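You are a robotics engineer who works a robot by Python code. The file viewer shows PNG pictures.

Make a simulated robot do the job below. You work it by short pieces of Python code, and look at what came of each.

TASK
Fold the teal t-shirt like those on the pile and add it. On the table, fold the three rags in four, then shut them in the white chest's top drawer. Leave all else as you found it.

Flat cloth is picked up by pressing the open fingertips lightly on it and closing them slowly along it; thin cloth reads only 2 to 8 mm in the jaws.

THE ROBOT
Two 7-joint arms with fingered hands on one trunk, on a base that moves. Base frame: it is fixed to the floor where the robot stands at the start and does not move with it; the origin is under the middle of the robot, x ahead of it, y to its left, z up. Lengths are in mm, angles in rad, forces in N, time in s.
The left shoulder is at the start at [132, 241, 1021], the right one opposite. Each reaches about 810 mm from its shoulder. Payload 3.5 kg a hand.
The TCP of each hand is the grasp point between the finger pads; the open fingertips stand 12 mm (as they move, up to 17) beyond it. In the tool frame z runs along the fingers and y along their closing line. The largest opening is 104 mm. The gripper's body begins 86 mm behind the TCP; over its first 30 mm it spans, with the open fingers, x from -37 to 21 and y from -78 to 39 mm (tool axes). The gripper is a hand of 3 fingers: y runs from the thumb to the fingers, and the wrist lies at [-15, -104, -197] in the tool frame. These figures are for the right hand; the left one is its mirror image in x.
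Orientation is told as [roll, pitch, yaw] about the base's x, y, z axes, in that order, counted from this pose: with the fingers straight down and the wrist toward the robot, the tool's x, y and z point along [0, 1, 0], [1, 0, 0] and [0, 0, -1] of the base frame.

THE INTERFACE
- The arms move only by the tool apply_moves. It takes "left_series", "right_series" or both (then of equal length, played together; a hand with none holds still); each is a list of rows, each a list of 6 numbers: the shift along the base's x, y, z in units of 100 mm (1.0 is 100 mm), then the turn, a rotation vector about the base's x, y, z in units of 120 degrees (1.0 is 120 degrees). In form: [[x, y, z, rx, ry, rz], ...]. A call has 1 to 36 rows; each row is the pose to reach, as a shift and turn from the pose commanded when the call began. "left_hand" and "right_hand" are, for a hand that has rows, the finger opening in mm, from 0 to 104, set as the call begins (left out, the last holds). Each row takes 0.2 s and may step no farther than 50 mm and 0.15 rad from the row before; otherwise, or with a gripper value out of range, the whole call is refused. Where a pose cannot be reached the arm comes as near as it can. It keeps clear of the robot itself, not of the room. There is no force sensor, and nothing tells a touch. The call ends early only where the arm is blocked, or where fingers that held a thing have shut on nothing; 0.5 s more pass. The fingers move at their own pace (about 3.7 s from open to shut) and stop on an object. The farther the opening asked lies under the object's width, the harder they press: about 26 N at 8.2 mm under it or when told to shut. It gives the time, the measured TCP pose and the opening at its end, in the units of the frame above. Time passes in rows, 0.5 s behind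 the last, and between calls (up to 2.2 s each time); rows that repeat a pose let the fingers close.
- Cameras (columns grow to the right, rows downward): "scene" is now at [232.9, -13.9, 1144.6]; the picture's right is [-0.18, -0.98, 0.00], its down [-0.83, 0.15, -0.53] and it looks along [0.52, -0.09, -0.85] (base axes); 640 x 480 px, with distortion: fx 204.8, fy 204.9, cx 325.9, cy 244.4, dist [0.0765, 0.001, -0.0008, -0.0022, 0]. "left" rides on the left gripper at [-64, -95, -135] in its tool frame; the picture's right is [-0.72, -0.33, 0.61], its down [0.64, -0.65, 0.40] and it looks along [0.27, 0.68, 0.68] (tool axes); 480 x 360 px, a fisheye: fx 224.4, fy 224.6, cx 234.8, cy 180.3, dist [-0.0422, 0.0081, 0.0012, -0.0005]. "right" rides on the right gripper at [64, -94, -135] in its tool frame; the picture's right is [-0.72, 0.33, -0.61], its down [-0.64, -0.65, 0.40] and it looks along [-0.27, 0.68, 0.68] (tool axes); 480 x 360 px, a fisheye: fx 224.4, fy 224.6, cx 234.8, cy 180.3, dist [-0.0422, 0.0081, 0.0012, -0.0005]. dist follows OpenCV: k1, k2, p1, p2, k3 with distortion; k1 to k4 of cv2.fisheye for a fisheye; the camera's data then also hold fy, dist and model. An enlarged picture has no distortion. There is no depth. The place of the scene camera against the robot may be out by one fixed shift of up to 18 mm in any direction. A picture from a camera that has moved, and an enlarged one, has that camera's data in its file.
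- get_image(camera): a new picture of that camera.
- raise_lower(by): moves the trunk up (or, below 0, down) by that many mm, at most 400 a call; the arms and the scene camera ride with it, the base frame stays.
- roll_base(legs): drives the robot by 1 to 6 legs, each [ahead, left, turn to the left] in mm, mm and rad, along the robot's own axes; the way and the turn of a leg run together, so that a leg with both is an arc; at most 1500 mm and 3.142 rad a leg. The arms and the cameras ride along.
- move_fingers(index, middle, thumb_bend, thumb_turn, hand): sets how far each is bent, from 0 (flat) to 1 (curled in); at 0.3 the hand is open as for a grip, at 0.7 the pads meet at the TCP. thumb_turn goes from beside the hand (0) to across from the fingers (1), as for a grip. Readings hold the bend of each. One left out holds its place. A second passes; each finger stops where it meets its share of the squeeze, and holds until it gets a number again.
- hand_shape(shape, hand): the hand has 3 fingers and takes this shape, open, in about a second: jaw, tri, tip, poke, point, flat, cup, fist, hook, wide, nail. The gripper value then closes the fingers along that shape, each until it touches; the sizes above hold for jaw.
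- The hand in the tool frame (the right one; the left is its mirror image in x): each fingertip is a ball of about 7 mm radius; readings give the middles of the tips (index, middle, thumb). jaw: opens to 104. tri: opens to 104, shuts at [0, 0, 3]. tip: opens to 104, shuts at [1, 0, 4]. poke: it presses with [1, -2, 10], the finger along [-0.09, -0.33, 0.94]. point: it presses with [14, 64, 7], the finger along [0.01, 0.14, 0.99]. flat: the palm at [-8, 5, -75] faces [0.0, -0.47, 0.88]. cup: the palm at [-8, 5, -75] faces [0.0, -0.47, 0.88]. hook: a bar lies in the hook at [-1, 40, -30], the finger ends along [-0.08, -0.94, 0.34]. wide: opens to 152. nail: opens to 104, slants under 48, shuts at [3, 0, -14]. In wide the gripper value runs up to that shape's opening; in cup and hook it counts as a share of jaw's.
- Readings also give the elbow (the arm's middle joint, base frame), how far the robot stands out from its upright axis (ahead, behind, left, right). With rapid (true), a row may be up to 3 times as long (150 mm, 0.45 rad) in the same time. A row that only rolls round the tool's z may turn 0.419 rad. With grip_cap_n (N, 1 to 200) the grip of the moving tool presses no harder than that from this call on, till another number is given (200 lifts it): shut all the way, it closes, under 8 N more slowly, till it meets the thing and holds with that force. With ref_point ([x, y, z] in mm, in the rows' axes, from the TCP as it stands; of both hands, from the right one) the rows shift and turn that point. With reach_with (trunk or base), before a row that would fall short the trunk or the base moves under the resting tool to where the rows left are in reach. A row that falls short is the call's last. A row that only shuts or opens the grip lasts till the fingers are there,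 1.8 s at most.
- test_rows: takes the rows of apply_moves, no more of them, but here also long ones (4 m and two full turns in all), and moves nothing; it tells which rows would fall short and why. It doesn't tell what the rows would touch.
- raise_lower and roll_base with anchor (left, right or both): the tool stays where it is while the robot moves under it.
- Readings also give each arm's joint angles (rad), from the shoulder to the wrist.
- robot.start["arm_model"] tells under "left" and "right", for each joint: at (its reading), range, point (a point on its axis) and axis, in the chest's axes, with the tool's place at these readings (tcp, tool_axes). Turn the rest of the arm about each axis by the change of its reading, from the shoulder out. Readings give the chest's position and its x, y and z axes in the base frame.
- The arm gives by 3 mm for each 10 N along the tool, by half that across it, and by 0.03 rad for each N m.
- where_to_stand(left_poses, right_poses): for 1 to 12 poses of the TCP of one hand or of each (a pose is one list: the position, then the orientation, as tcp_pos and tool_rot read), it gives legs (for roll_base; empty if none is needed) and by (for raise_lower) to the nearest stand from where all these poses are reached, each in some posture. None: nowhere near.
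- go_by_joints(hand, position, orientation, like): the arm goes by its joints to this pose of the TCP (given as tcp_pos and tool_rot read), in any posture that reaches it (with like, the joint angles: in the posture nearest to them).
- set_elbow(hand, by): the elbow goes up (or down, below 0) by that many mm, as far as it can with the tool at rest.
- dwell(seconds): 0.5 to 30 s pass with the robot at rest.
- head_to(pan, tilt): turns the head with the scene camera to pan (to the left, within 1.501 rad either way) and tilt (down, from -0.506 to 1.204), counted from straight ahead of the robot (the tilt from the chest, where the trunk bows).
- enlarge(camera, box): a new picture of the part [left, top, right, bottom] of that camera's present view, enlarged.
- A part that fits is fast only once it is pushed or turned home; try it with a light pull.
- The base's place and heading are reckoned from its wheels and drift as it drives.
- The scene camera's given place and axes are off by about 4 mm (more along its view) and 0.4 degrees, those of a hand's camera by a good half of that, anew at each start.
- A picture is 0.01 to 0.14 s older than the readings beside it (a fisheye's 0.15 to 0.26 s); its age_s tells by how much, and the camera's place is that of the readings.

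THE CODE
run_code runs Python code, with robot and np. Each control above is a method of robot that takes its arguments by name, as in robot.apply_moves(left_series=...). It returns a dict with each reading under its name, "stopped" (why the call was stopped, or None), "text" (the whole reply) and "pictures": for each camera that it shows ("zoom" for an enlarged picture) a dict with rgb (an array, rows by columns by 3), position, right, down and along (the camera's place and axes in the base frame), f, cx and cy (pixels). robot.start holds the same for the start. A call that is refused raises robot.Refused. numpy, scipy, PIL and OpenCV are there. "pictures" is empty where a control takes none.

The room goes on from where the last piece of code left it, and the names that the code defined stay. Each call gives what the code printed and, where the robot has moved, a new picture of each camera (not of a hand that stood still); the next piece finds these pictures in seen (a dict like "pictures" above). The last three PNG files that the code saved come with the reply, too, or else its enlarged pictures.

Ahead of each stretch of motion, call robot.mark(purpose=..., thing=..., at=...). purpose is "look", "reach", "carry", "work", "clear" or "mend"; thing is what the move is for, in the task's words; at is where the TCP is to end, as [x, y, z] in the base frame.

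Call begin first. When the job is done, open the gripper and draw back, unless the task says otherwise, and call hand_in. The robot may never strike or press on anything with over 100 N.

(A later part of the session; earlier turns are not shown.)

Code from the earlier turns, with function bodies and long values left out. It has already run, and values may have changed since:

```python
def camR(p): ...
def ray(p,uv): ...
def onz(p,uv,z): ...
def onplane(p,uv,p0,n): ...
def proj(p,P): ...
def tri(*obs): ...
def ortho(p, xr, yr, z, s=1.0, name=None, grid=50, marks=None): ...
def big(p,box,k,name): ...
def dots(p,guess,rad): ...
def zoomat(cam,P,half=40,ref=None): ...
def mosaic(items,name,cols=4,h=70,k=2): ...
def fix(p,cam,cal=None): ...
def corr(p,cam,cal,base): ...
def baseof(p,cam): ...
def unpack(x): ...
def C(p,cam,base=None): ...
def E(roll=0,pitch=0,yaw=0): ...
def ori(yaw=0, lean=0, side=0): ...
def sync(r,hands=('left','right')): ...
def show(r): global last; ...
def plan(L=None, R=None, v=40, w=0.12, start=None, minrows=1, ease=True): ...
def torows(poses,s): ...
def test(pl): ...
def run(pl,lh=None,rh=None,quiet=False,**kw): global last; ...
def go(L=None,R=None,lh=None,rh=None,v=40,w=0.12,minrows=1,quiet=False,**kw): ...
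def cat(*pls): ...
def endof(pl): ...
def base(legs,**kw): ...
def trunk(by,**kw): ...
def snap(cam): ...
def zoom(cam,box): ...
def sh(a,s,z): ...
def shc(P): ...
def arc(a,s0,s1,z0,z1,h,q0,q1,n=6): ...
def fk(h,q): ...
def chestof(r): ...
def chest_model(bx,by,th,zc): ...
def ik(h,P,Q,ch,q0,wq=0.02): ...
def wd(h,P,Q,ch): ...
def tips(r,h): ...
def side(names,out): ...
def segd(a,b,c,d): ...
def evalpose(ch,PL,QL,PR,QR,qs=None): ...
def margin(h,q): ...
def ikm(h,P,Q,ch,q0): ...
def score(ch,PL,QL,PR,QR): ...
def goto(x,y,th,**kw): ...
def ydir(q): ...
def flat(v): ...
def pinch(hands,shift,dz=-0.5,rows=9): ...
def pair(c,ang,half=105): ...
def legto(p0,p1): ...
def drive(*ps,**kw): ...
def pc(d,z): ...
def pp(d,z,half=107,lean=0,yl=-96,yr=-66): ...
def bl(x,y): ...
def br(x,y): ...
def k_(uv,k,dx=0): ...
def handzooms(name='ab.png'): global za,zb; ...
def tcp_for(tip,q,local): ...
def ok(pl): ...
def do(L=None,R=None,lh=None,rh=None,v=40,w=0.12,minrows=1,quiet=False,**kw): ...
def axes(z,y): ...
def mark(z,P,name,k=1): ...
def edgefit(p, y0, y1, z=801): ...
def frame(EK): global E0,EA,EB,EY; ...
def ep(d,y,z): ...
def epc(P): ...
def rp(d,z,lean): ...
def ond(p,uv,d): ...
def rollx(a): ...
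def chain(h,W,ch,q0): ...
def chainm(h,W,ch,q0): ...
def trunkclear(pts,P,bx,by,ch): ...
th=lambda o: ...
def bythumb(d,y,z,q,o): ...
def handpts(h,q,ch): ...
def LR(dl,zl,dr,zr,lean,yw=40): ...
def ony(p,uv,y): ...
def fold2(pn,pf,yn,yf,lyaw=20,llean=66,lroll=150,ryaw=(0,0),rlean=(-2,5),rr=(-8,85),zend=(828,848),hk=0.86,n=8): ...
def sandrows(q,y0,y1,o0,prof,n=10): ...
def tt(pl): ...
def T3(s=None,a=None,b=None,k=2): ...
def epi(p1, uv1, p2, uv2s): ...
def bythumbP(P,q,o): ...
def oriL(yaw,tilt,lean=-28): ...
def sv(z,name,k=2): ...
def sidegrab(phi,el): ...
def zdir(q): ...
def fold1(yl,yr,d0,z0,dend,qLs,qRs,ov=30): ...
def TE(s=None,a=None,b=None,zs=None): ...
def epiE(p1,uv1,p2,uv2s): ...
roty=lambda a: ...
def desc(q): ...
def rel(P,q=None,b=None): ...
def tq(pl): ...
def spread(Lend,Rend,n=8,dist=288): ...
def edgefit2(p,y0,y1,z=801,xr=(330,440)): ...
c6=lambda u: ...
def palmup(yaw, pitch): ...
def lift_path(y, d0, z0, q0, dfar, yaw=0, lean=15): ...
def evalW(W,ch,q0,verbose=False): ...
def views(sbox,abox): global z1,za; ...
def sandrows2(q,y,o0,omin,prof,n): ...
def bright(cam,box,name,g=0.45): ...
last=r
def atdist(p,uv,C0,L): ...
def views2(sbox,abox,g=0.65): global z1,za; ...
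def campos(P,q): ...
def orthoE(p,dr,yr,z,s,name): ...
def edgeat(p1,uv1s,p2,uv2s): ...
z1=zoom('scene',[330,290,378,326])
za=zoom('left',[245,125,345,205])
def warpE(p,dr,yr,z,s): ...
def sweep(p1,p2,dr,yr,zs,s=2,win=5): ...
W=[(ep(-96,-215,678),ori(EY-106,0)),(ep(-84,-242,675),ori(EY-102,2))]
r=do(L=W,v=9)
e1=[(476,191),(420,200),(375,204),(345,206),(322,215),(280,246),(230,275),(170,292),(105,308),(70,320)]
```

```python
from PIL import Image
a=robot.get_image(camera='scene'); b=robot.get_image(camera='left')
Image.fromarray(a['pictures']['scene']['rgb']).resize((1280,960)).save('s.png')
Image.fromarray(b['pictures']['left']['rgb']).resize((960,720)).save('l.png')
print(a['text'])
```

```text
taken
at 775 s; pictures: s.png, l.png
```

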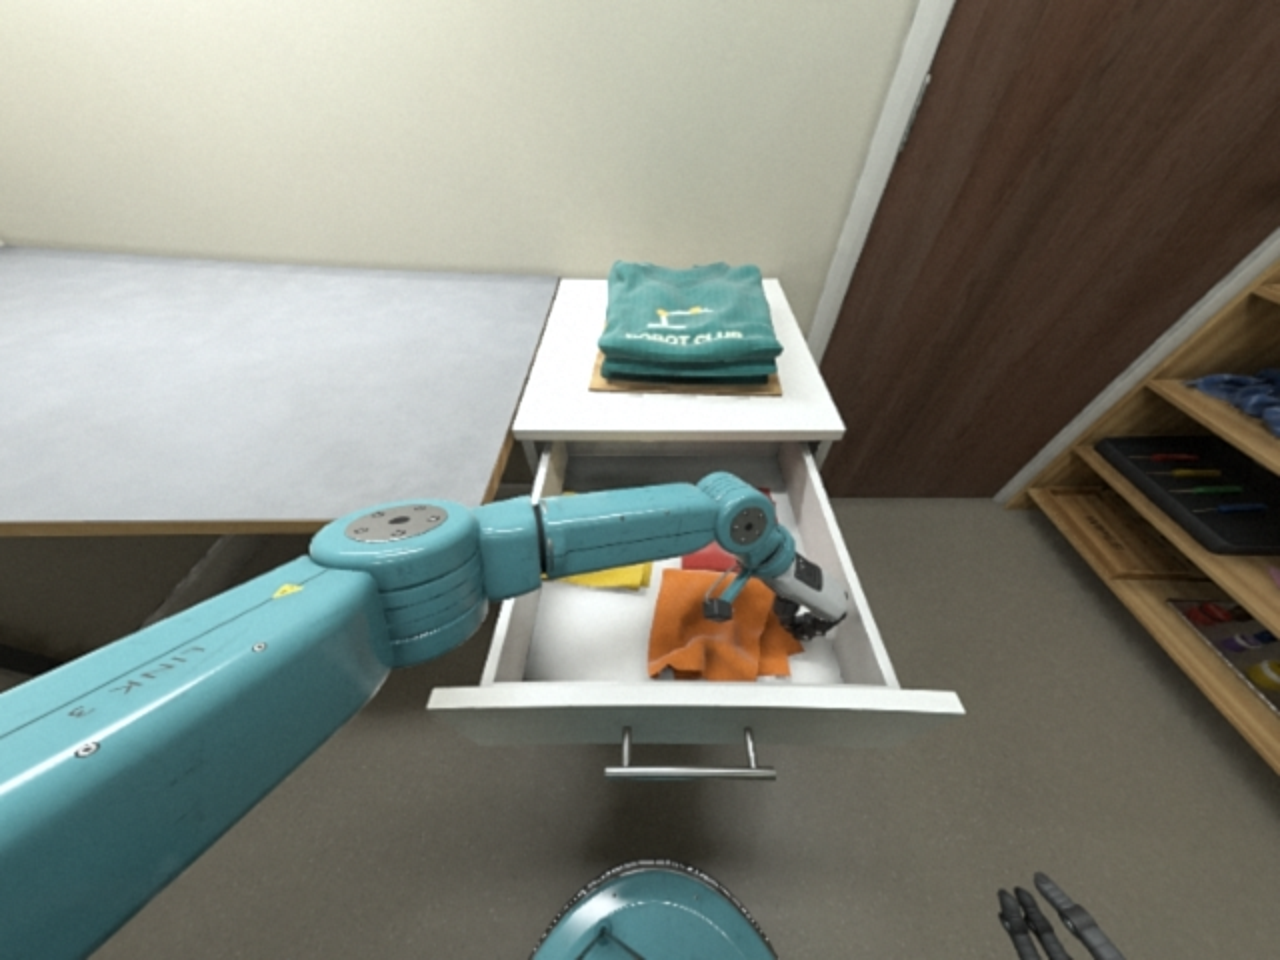

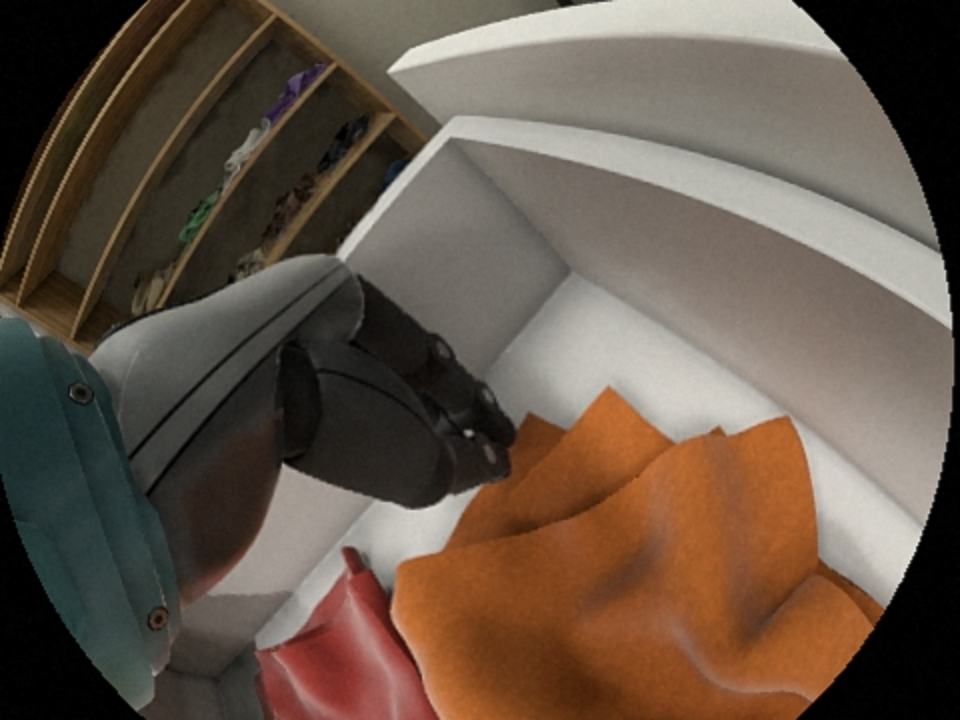

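```python
views2([310,270,420,352],[170,160,450,360],0.65)
print(last['text'])
```

```text
t: 774.9
left_tcp_pos: [191.1, -234.5, 675.1]
left_tool_rot: [0.002, -0.037, -1.864]
left_opening: 0.0
left_shape: jaw
left_bend: [0.71, 0.71, 0.7, 1.0]
left_fingertips: [[-6.5, 3.5, 2.8], [11.3, 2.0, 2.9], [1.4, -5.3, 2.6]]
left_joint angles: [1.353, -0.12, -1.597, 1.1, 1.562, -0.822, -0.719]
left_elbow: [153.0, 128.0, 931.0]
right_tcp_pos: [-48.8, -382.6, 635.1]
right_tool_rot: [-0.003, 1.353, -3.054]
right_opening: 35.2
right_shape: jaw
right_bend: [0.57, 0.57, 0.56, 1.0]
right_fingertips: [[5.4, 23.8, 3.8], [-11.3, 23.9, 4.6], [0.2, -24.9, 2.2]]
right_joint angles: [-0.606, 1.381, -0.867, 2.178, -1.199, -0.918, -1.018]
right_elbow: [-216.0, -552.0, 1003.0]
left joints allow a turn about the tool's z of: [0.524, -1.92]
trunk travel left (down, up): [-167.0, 587.0]
robot x, y, heading: [-235.7, -14.5, -0.089]
stands out: [530.0, 240.0, 300.0, 600.0]
chest position: [-142.6, -23.9, 1072.9]
chest axes: [[0.9626, -0.0819, -0.2582], [0.0848, 0.9964, 0.0], [0.2573, -0.0219, 0.9661]]
head pan, tilt: [0.002, 0.85]
at 775 s; pictures: s.png, ab.png
```

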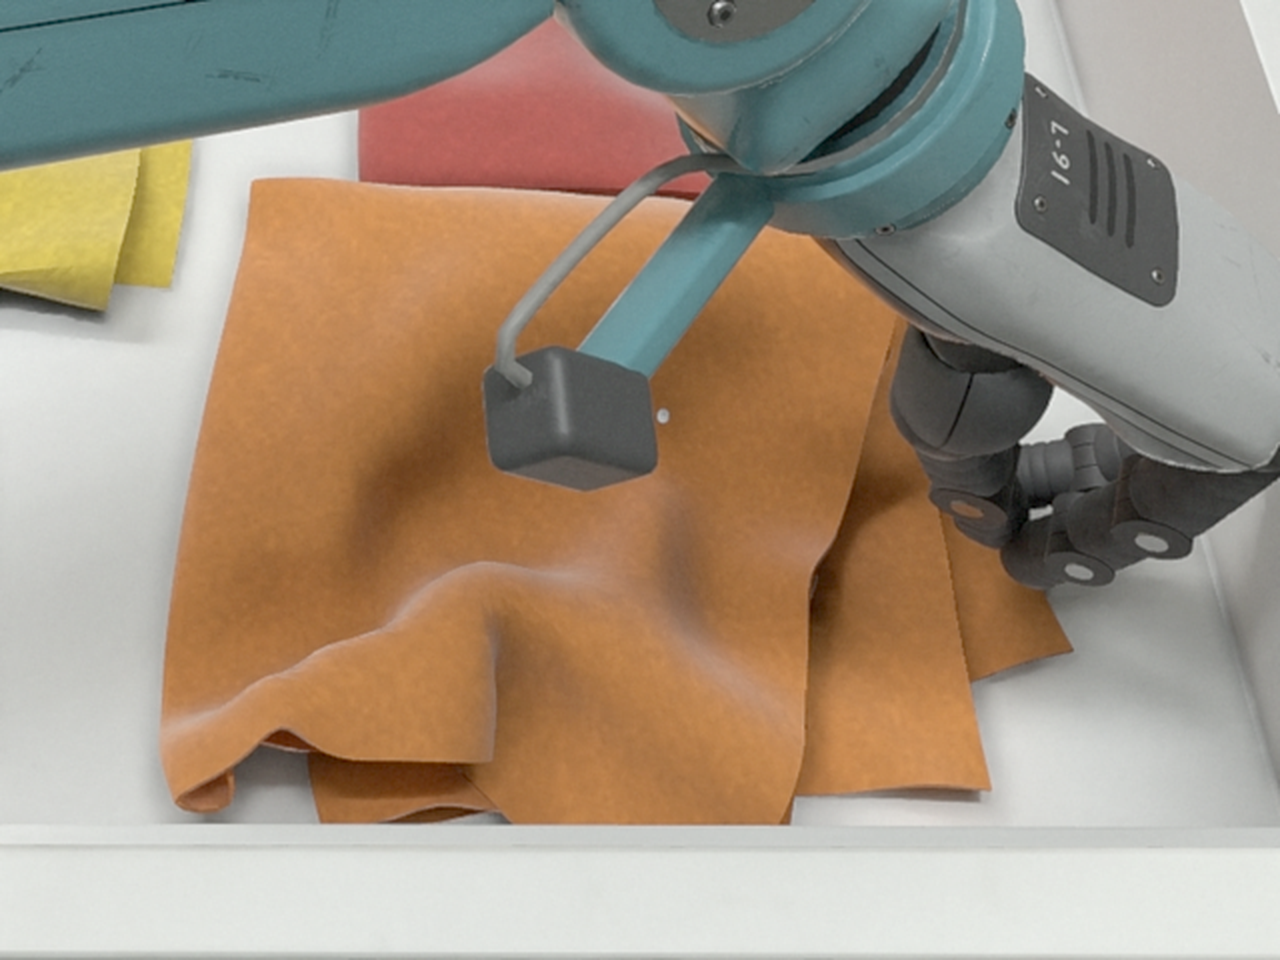

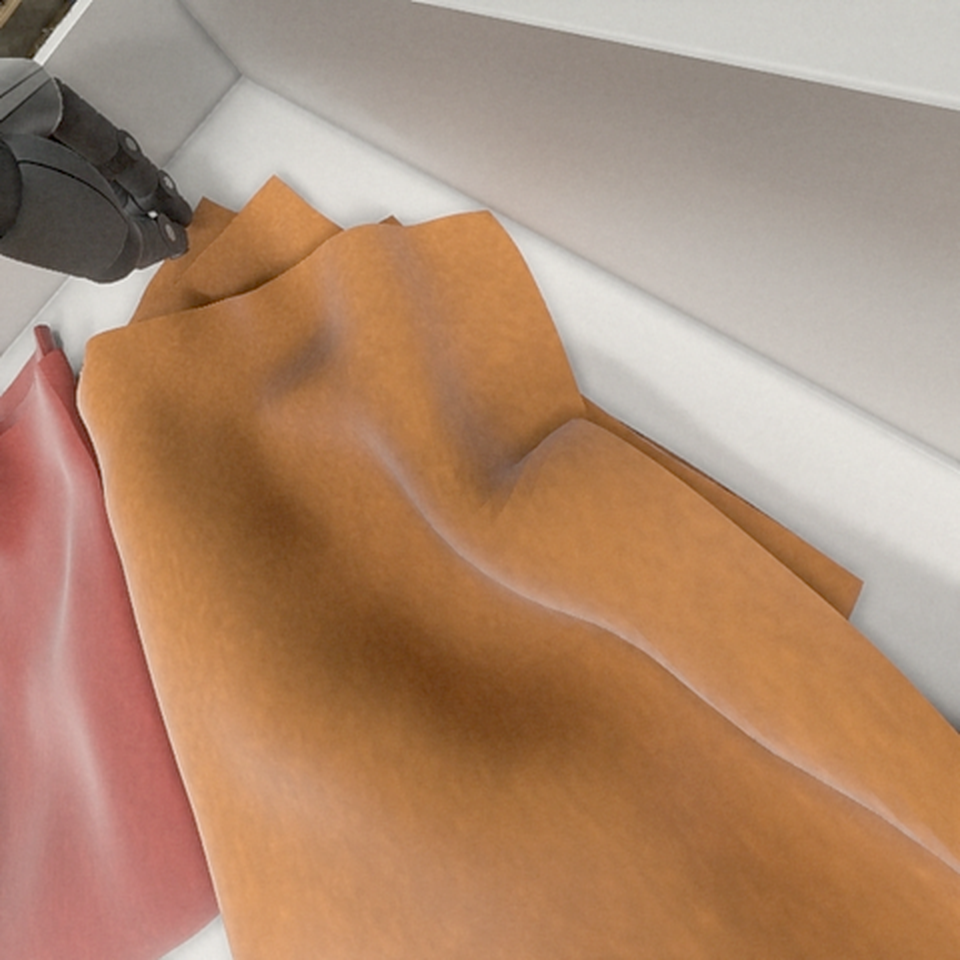

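```python
for n,uv in dict(L1=(490,211),L2=(391,216),L3=(275,176),L4=(204,198),tube=(92,340),tube2=(80,400),bot34=(863,582)).items():
    print(n,[epc(onz(za,k_(uv,2),z)).round().tolist() for z in (648,655,665,675)])
for n,uv in dict(fc=(252,181),L3=(990,789),L4=(1073,651),b12=(185,805),pl=(492,760),apex=(492,565)).items():
    print('s',n,[epc(onz(z1,k_(uv,2),z)).round().tolist() for z in (648,655,665,675)])
TE((990,789),(275,176)); TE((1073,651),(204,198)); TE((492,760),(582,418))
ch=chestof(last); q0=np.array(last['left_joint angles'])
for hd,ln in((-102,-22),(-98,-22),(-102,-15),(-95,-25)):
    q=ori(EY+hd,ln); W=[(ep(-100,-215,685),ori(EY+hd,ln/2)),(ep(-110,-182,680),q),(ep(-110,-177,665),q),(ep(-72,-224,670),ori(EY-98,-3))]
    print(hd,ln,evalW(W,ch,q0,True),campos(W[2][0],q).round()); tt(plan(L=W))
```

```text
L1 [[-167.0, -166.0, 648.0], [-166.0, -165.0, 655.0], [-163.0, -163.0, 665.0], [-160.0, -161.0, 675.0]]
L2 [[-148.0, -187.0, 648.0], [-147.0, -184.0, 655.0], [-146.0, -181.0, 665.0], [-144.0, -177.0, 675.0]]
L3 [[-134.0, -235.0, 648.0], [-133.0, -231.0, 655.0], [-133.0, -224.0, 665.0], [-132.0, -218.0, 675.0]]
L4 [[-102.0, -258.0, 648.0], [-103.0, -253.0, 655.0], [-104.0, -245.0, 665.0], [-106.0, -237.0, 675.0]]
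tube [[-2.0, -251.0, 648.0], [-8.0, -246.0, 655.0], [-16.0, -239.0, 665.0], [-24.0, -231.0, 675.0]]
tube2 [[18.0, -232.0, 648.0], [11.0, -228.0, 655.0], [2.0, -221.0, 665.0], [-7.0, -215.0, 675.0]]
bot34 [[-141.0, -88.0, 648.0], [-140.0, -90.0, 655.0], [-139.0, -93.0, 665.0], [-138.0, -96.0, 675.0]]
s fc [[18.0, -73.0, 648.0], [14.0, -72.0, 655.0], [8.0, -72.0, 665.0], [3.0, -72.0, 675.0]]
s L3 [[-133.0, -230.0, 648.0], [-135.0, -228.0, 655.0], [-138.0, -225.0, 665.0], [-141.0, -222.0, 675.0]]
s L4 [[-103.0, -256.0, 648.0], [-106.0, -253.0, 655.0], [-109.0, -250.0, 665.0], [-113.0, -246.0, 675.0]]
s b12 [[-136.0, -55.0, 648.0], [-138.0, -55.0, 655.0], [-141.0, -55.0, 665.0], [-144.0, -55.0, 675.0]]
s pl [[-126.0, -122.0, 648.0], [-129.0, -122.0, 655.0], [-132.0, -120.0, 665.0], [-135.0, -119.0, 675.0]]
s apex [[-83.0, -126.0, 648.0], [-86.0, -125.0, 655.0], [-90.0, -124.0, 665.0], [-94.0, -123.0, 675.0]]
[-134.  -229.2  655.1] [1.4 1.4]
[-102.9 -255.6  650.4] [1.1 1.1]
[-131.6 -122.2  662. ] [1.6 1.6]
   [1.37, -0.13, -1.57, 1.22, 1.32, -1.06, -0.46] 0.27 [-149.  112.  937.] [ -72. -155.  899.]
   [1.36, -0.14, -1.57, 1.28, 1.19, -1.26, -0.36] 0.26 [-152.  109.  934.] [ -90. -163.  902.]
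   [1.32, -0.13, -1.57, 1.27, 1.17, -1.24, -0.38] 0.27 [-156.  112.  924.] [ -90. -158.  887.]
   [1.35, -0.11, -1.57, 1.11, 1.43, -0.89, -0.58] 0.29 [-152.  119.  929.] [ -44. -133.  872.]
-102 -22 ([0.27, 0.26, 0.27, 0.29], [-0.13, -0.14, -0.13, -0.11], array([ 1.3, -0.1, -1.6,  1.1,  1.4, -0.9, -0.6])) [-167. -122.  836.]
7 every row is in reach left 
   [1.37, -0.12, -1.57, 1.25, 1.27, -1.05, -0.36] 0.28 [-149.  115.  936.] [ -76. -153.  899.]
   [1.36, -0.14, -1.57, 1.29, 1.17, -1.25, -0.28] 0.26 [-152.  110.  933.] [ -92. -161.  902.]
   [1.32, -0.13, -1.57, 1.28, 1.14, -1.24, -0.3] 0.28 [-156.  114.  923.] [ -92. -156.  887.]
   [1.35, -0.11, -1.57, 1.11, 1.43, -0.89, -0.58] 0.29 [-152.  119.  929.] [ -44. -133.  872.]
-98 -22 ([0.28, 0.26, 0.28, 0.29], [-0.12, -0.14, -0.13, -0.11], array([ 1.3, -0.1, -1.6,  1.1,  1.4, -0.9, -0.6])) [-171. -126.  836.]
7 every row is in reach left 
   [1.37, -0.09, -1.57, 1.26, 1.35, -1.0, -0.48] 0.31 [-148.  124.  934.] [ -69. -142.  894.]
   [1.36, -0.06, -1.57, 1.36, 1.24, -1.14, -0.38] 0.35 [-148.  134.  931.] [ -85. -136.  898.]
   [1.32, -0.05, -1.57, 1.34, 1.22, -1.13, -0.4] 0.36 [-152.  138.  921.] [ -85. -131.  883.]
   [1.35, -0.11, -1.57, 1.11, 1.43, -0.89, -0.58] 0.29 [-151.  119.  929.] [ -44. -133.  872.]
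-102 -15 ([0.31, 0.35, 0.36, 0.29], [-0.09, -0.06, -0.05, -0.11], array([ 1.3, -0.1, -1.6,  1.1,  1.4, -0.9, -0.6])) [-163. -102.  830.]
5 every row is in reach left 
   [1.37, -0.13, -1.57, 1.25, 1.23, -1.07, -0.28] 0.27 [-150.  111.  936.] [ -80. -157.  900.]
   [1.36, -0.17, -1.57, 1.25, 1.15, -1.3, -0.22] 0.23 [-154.  100.  934.] [ -94. -172.  903.]
   [1.32, -0.16, -1.57, 1.24, 1.12, -1.29, -0.24] 0.24 [-158.  103.  925.] [ -94. -167.  888.]
   [1.35, -0.11, -1.57, 1.11, 1.43, -0.89, -0.58] 0.29 [-152.  119.  929.] [ -44. -133.  872.]
-95 -25 ([0.27, 0.23, 0.24, 0.29], [-0.13, -0.17, -0.16, -0.11], array([ 1.3, -0.1, -1.6,  1.1,  1.4, -0.9, -0.6])) [-174. -138.  838.]
8 every row is in reach left
at 775 s; pictures: scene
```

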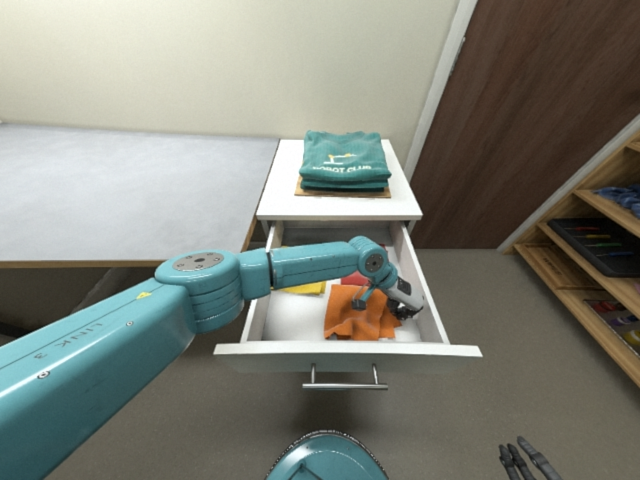

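```python
q=ori(EY-102,-22)
W=[(ep(-98,-218,694),ori(EY-102,-9)),(ep(-110,-184,686),q),(ep(-111,-180,669),q)]
robot.mark(purpose='mend',thing='orange rag',at=W[-1][0].tolist())
r=do(L=W,lh=34,v=[14,14,8],w=0.08)
print([epc(t).round(1) for t in tips(r,'left')])
views2([310,270,420,352],[200,150,400,300],0.6)
```

```text
t 776.9 stopped None base [-235.7, -14.5, -0.089] chest [-142.6, -23.9, 1072.8] out [480.0, 240.0, 300.0, 600.0]
  left: [169.5, -170.3, 669.4] rot [  -0.1   21.7 -106.8] open 34.6 err [0.1 0.1 0.4] elbow [155.0, 122.0, 938.0] q [1.38, -0.14, -1.63, 1.27, 1.24, -1.2, -0.35]
  right: [-48.8, -382.5, 635.2] rot [  -0.3   77.5 -175.1] open 35.2 err [ 0.  -0.2  0. ] elbow [-216.0, -552.0, 1003.0] q [-0.61, 1.38, -0.87, 2.18, -1.2, -0.92, -1.02]
[array([-121.1, -199.4,  657. ]), array([-104.6, -202.9,  656.3]), array([-106. , -156.3,  675.8])]
at 777 s; pictures: scene, left, s.png, ab.png
```

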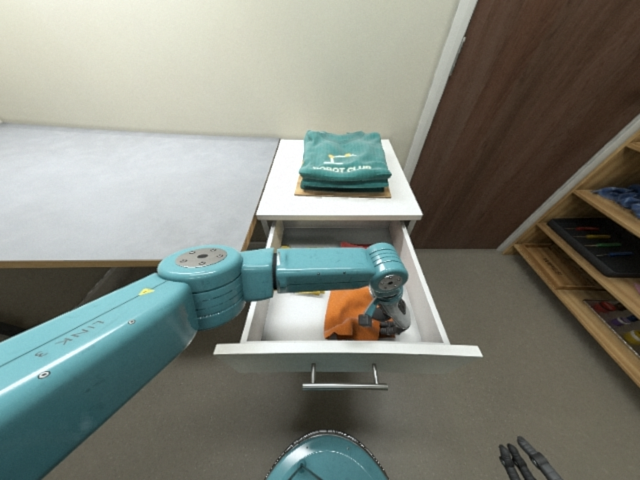

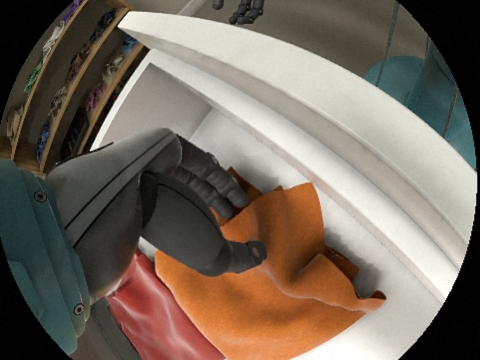

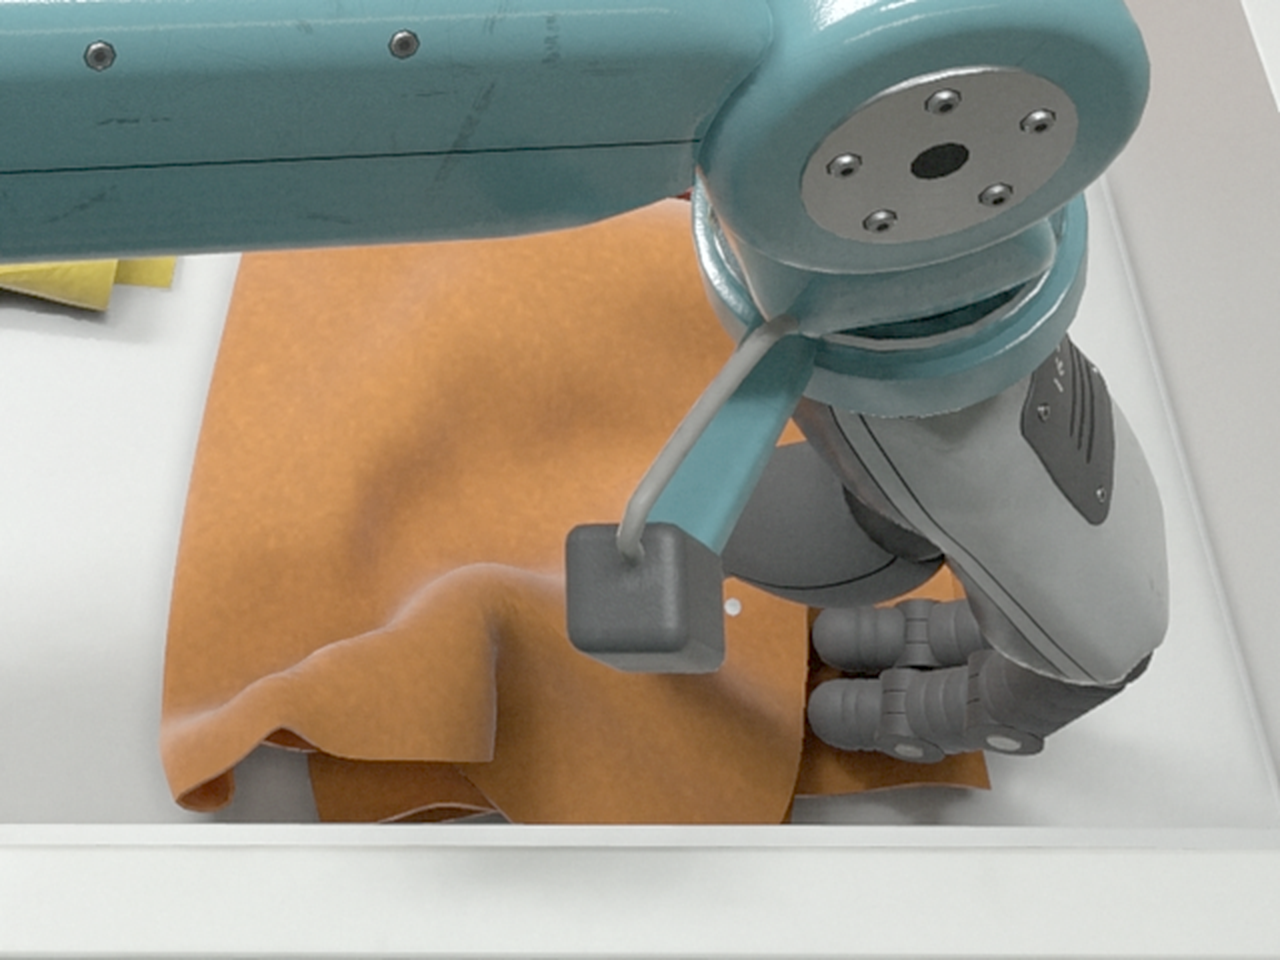

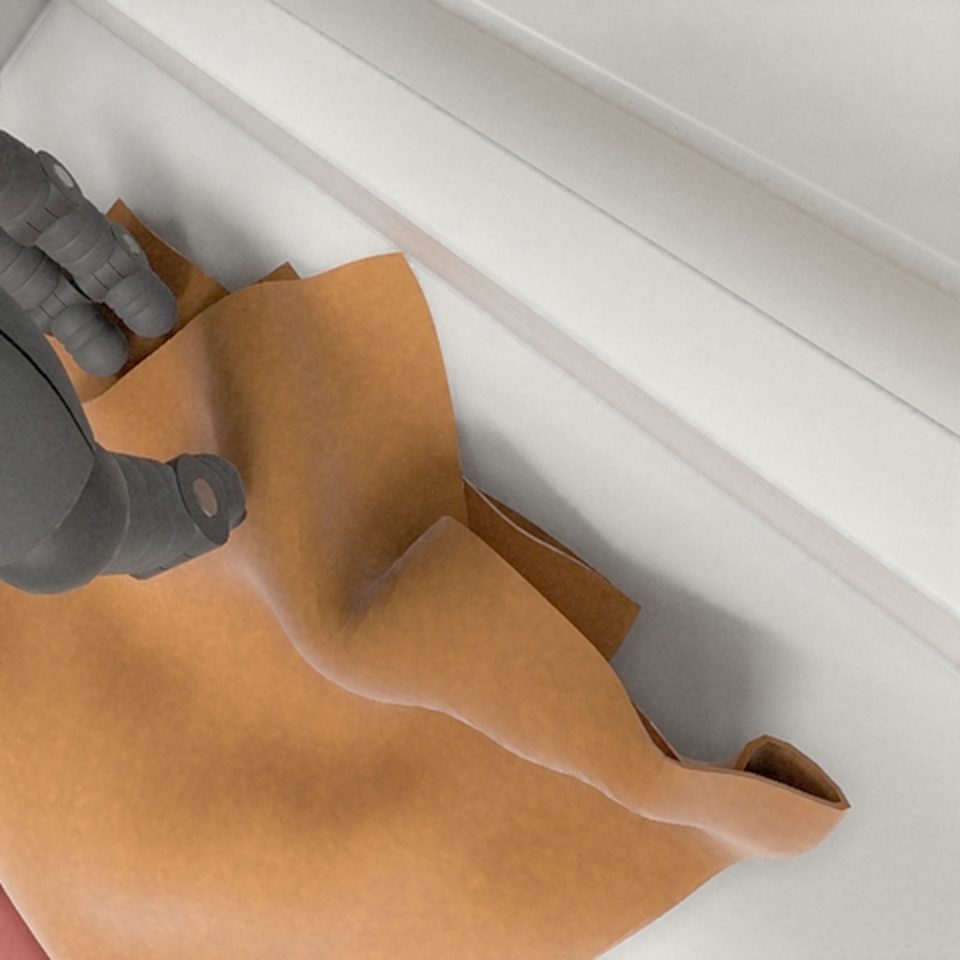

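```python
r=do(L=[(ep(-108,-165,670),q)],v=5)
print([epc(t).round(1) for t in tips(r,'left')])
views2([340,295,410,347],[200,160,320,280],0.6)
```

```text
t 778.2 stopped None base [-235.7, -14.5, -0.089] chest [-142.6, -23.9, 1072.8] out [480.0, 240.0, 300.0, 600.0]
  left: [173.7, -155.7, 670.2] rot [  -0.1   21.6 -106.8] open 34.6 err [ 0.1 -0.   0.2] elbow [159.0, 137.0, 937.0] q [1.38, -0.09, -1.63, 1.32, 1.23, -1.2, -0.35]
  right: [-48.9, -382.5, 635.1] rot [  -0.3   77.5 -175.1] open 35.2 err [-0.1 -0.2 -0.1] elbow [-216.0, -552.0, 1003.0] q [-0.61, 1.38, -0.87, 2.18, -1.2, -0.92, -1.02]
[array([-118.1, -184.6,  657.8]), array([-101.6, -188.1,  657.2]), array([-103. , -141.4,  676.5])]
at 778 s; pictures: scene, left, s.png, ab.png
```

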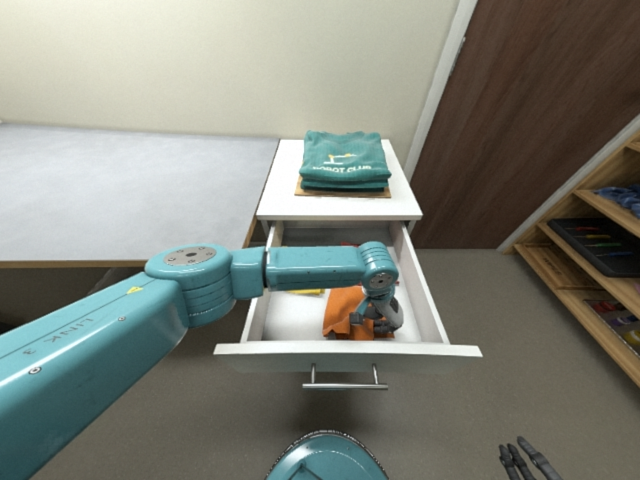

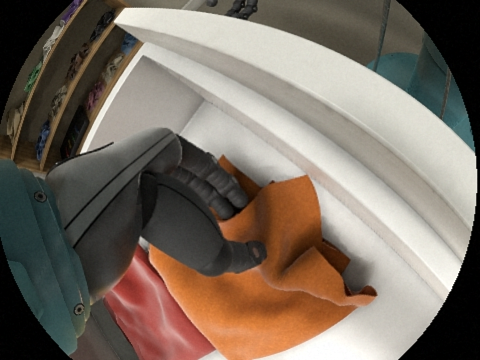

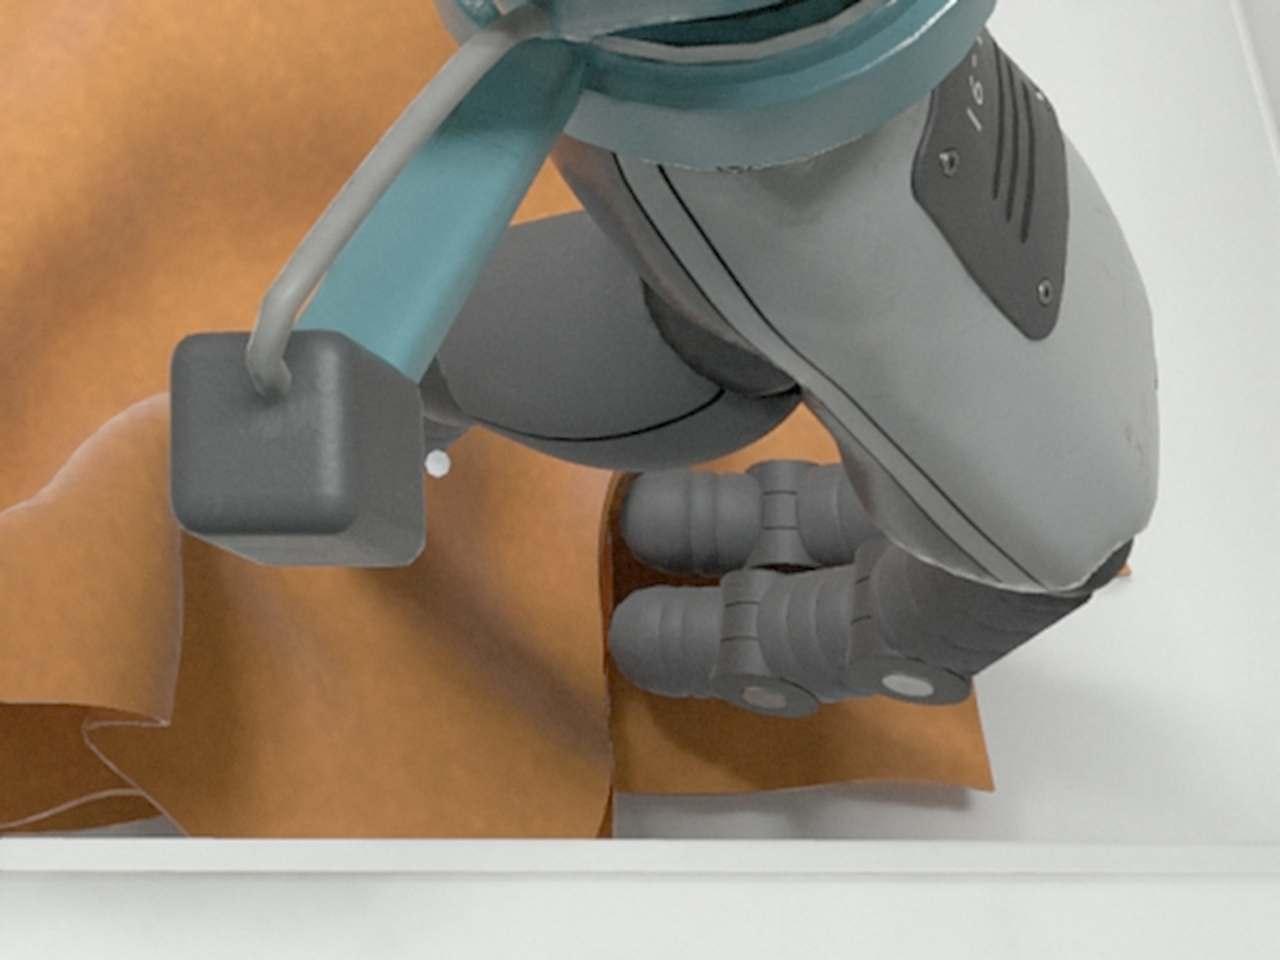

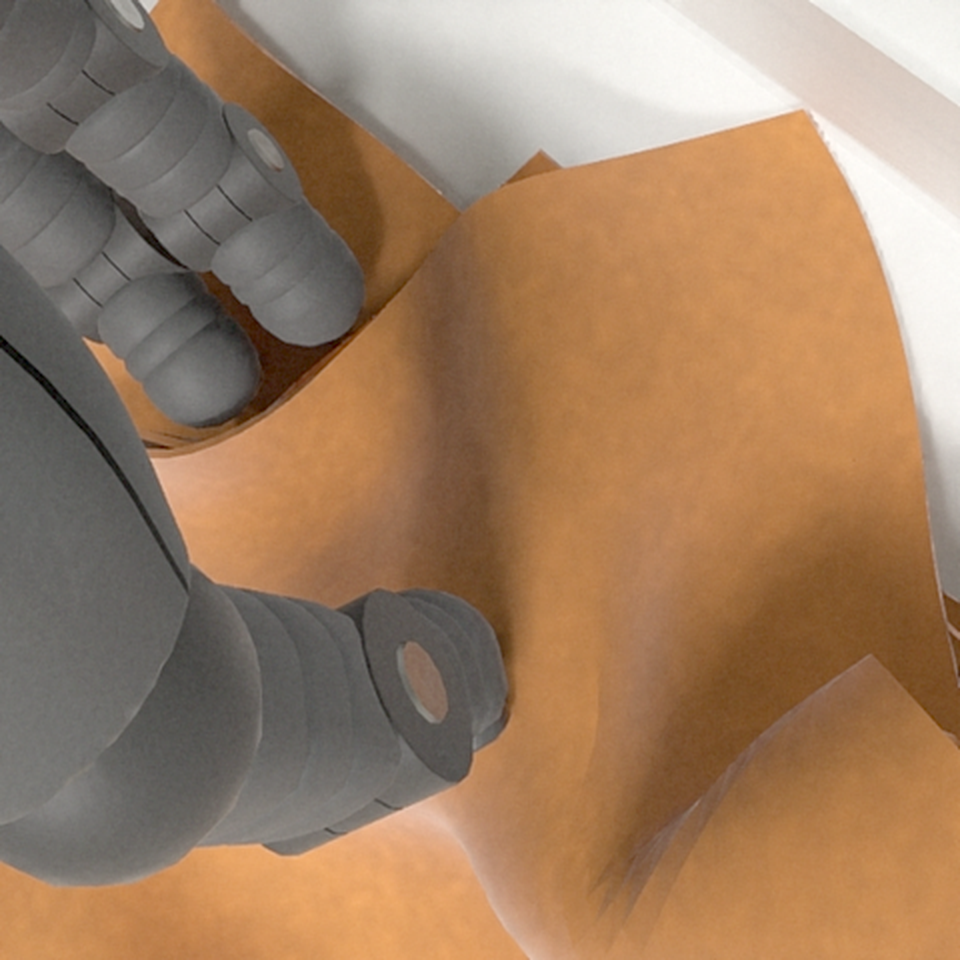

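```python
poly=[(148,457),(200,450),(250,427),(300,385),(350,340),(400,290),(440,240),(470,208),(510,185),(560,170),(700,137),(803,111)]
print(edgeat(z1,[(612,478),(600,520),(599,570),(604,630),(608,690),(612,760),(603,820)],za,poly))
zl=bright('left',[190,180,270,260],'l2.png',0.45)
```

```text
(612, 478) [ -97.2 -178.3  665.6] [0. 0.]
(600, 520) [-102.8 -175.9  664.9] [0.1 0.1]
(599, 570) [-109.1 -175.1  663.2] [0.1 0.1]
(604, 630) [-115.5 -175.7  657.5] [0. 0.]
(608, 690) [-123.  -175.4  655.8] [0.1 0.1]
(612, 760) [-133.5 -173.7  659.8] [0. 0.]
(603, 820) [-142.1 -170.7  662.6] [0. 0.]
None
at 778 s; pictures: l2.png
```

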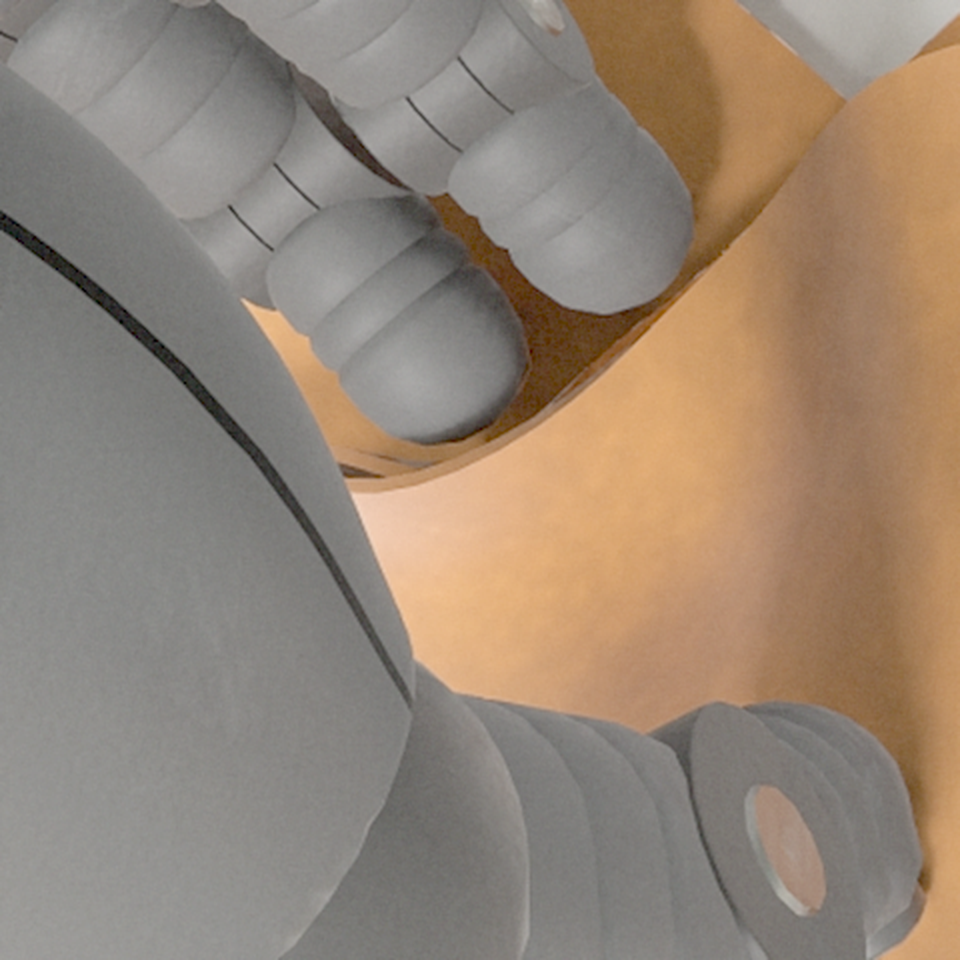

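```python
q1=ori(EY-102,-6)
r=do(L=[(ep(-108,-163,662.5),q1)],v=8,w=0.09,quiet=True)
print([epc(t).round(1) for t in tips(r,'left')])
r=do(L=[(ep(-106.5,-156,662),q1)],lh=0,minrows=7)
print([epc(t).round(1) for t in tips(r,'left')],r['left_opening'],r['left_fingertips'])
views2([320,280,410,347],[190,150,350,310],0.6)
```

```text
[array([-118.4, -185.2,  656.8]), array([-102. , -188.8,  656.2]), array([-102.7, -138.7,  662.6])]
t 781.5 stopped None base [-235.7, -14.5, -0.089] chest [-142.8, -23.8, 1072.9] out [500.0, 240.0, 310.0, 600.0]
  left: [175.4, -147.4, 663.1] rot [   0.2    6.  -106.8] open 0.0 err [-0.5 -0.6  1.1] elbow [155.0, 199.0, 910.0] q [1.28, 0.12, -1.54, 1.46, 1.28, -0.99, -0.5]
  right: [-49.0, -382.5, 635.1] rot [  -0.2   77.5 -175. ] open 35.2 err [-0.2 -0.2 -0.1] elbow [-216.0, -552.0, 1003.0] q [-0.61, 1.38, -0.87, 2.18, -1.2, -0.92, -1.02]
[array([-113.6, -156.1,  659.4]), array([ -96. , -160.7,  657.6]), array([-105.4, -146.8,  660.1])] 0.0 [[-6.7, 1.3, 3.6], [11.5, 2.3, 5.3], [-0.6, -9.6, 4.0]]
at 782 s; pictures: scene, left, s.png, ab.png
```

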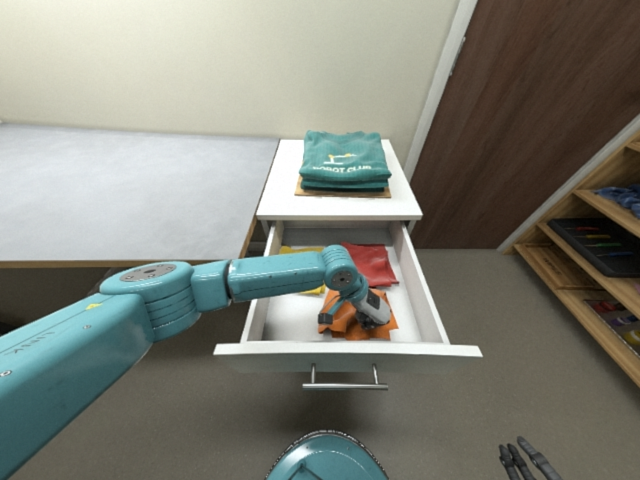

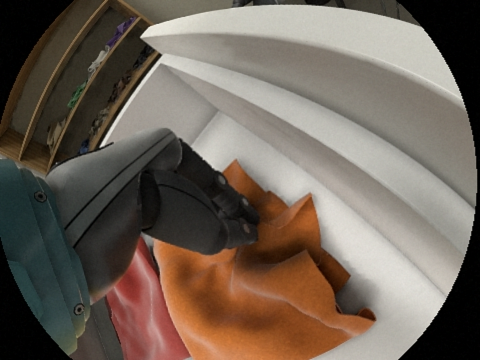

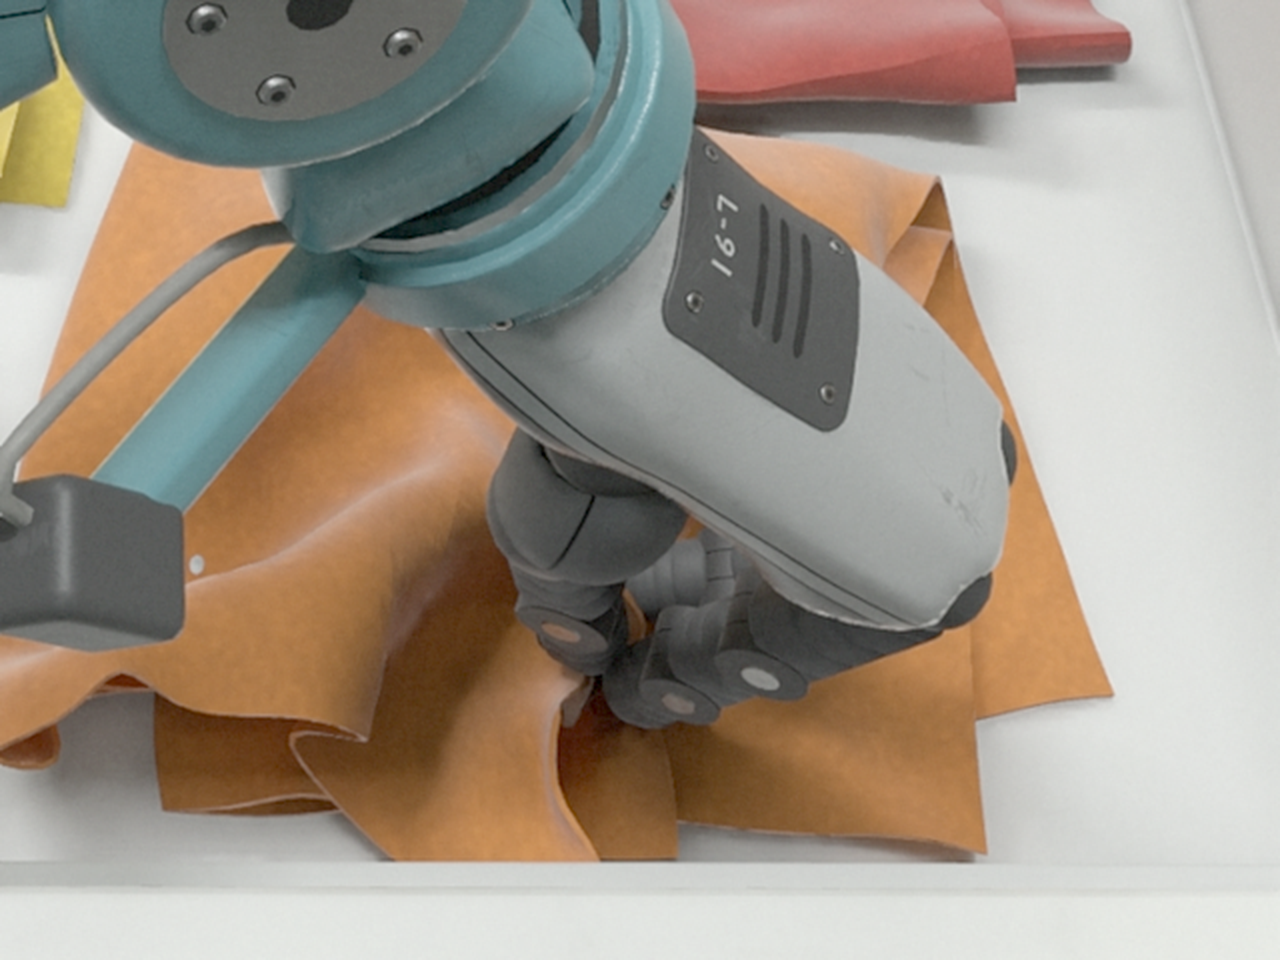

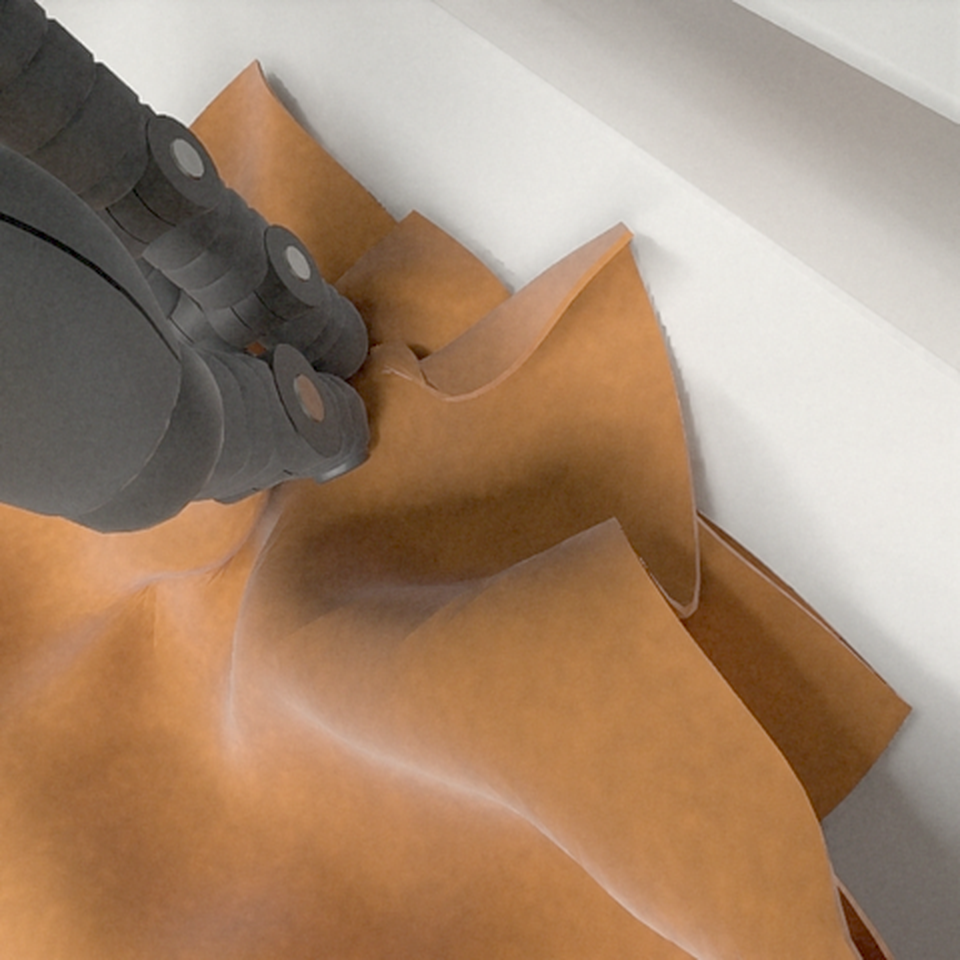

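```python
W=[(ep(-104,-166,668),q1),(ep(-94,-208,670),q1)]
robot.mark(purpose='mend',thing='orange rag',at=ep(-88,-228,668).tolist())
r=do(L=W,v=7)
print(r['left_opening'],r['left_fingertips'])
views2([315,275,420,353],[190,150,400,330],0.6)
```

```text
t 783.9 stopped None base [-235.7, -14.5, -0.089] chest [-142.6, -23.8, 1072.8] out [510.0, 240.0, 300.0, 600.0]
  left: [183.4, -199.6, 670.5] rot [   0.2    6.1 -106.7] open 0.0 err [-0.7  0.1  0.5] elbow [150.0, 144.0, 916.0] q [1.3, -0.07, -1.51, 1.24, 1.31, -1.01, -0.56]
  right: [-48.9, -382.4, 635.2] rot [  -0.3   77.5 -175.1] open 35.2 err [-0.1 -0.1  0. ] elbow [-216.0, -552.0, 1003.0] q [-0.61, 1.38, -0.87, 2.18, -1.2, -0.92, -1.02]
0.0 [[-5.5, -1.1, 3.3], [10.5, 0.6, 3.4], [1.9, -2.5, 2.0]]
at 784 s; pictures: scene, left, s.png, ab.png
```

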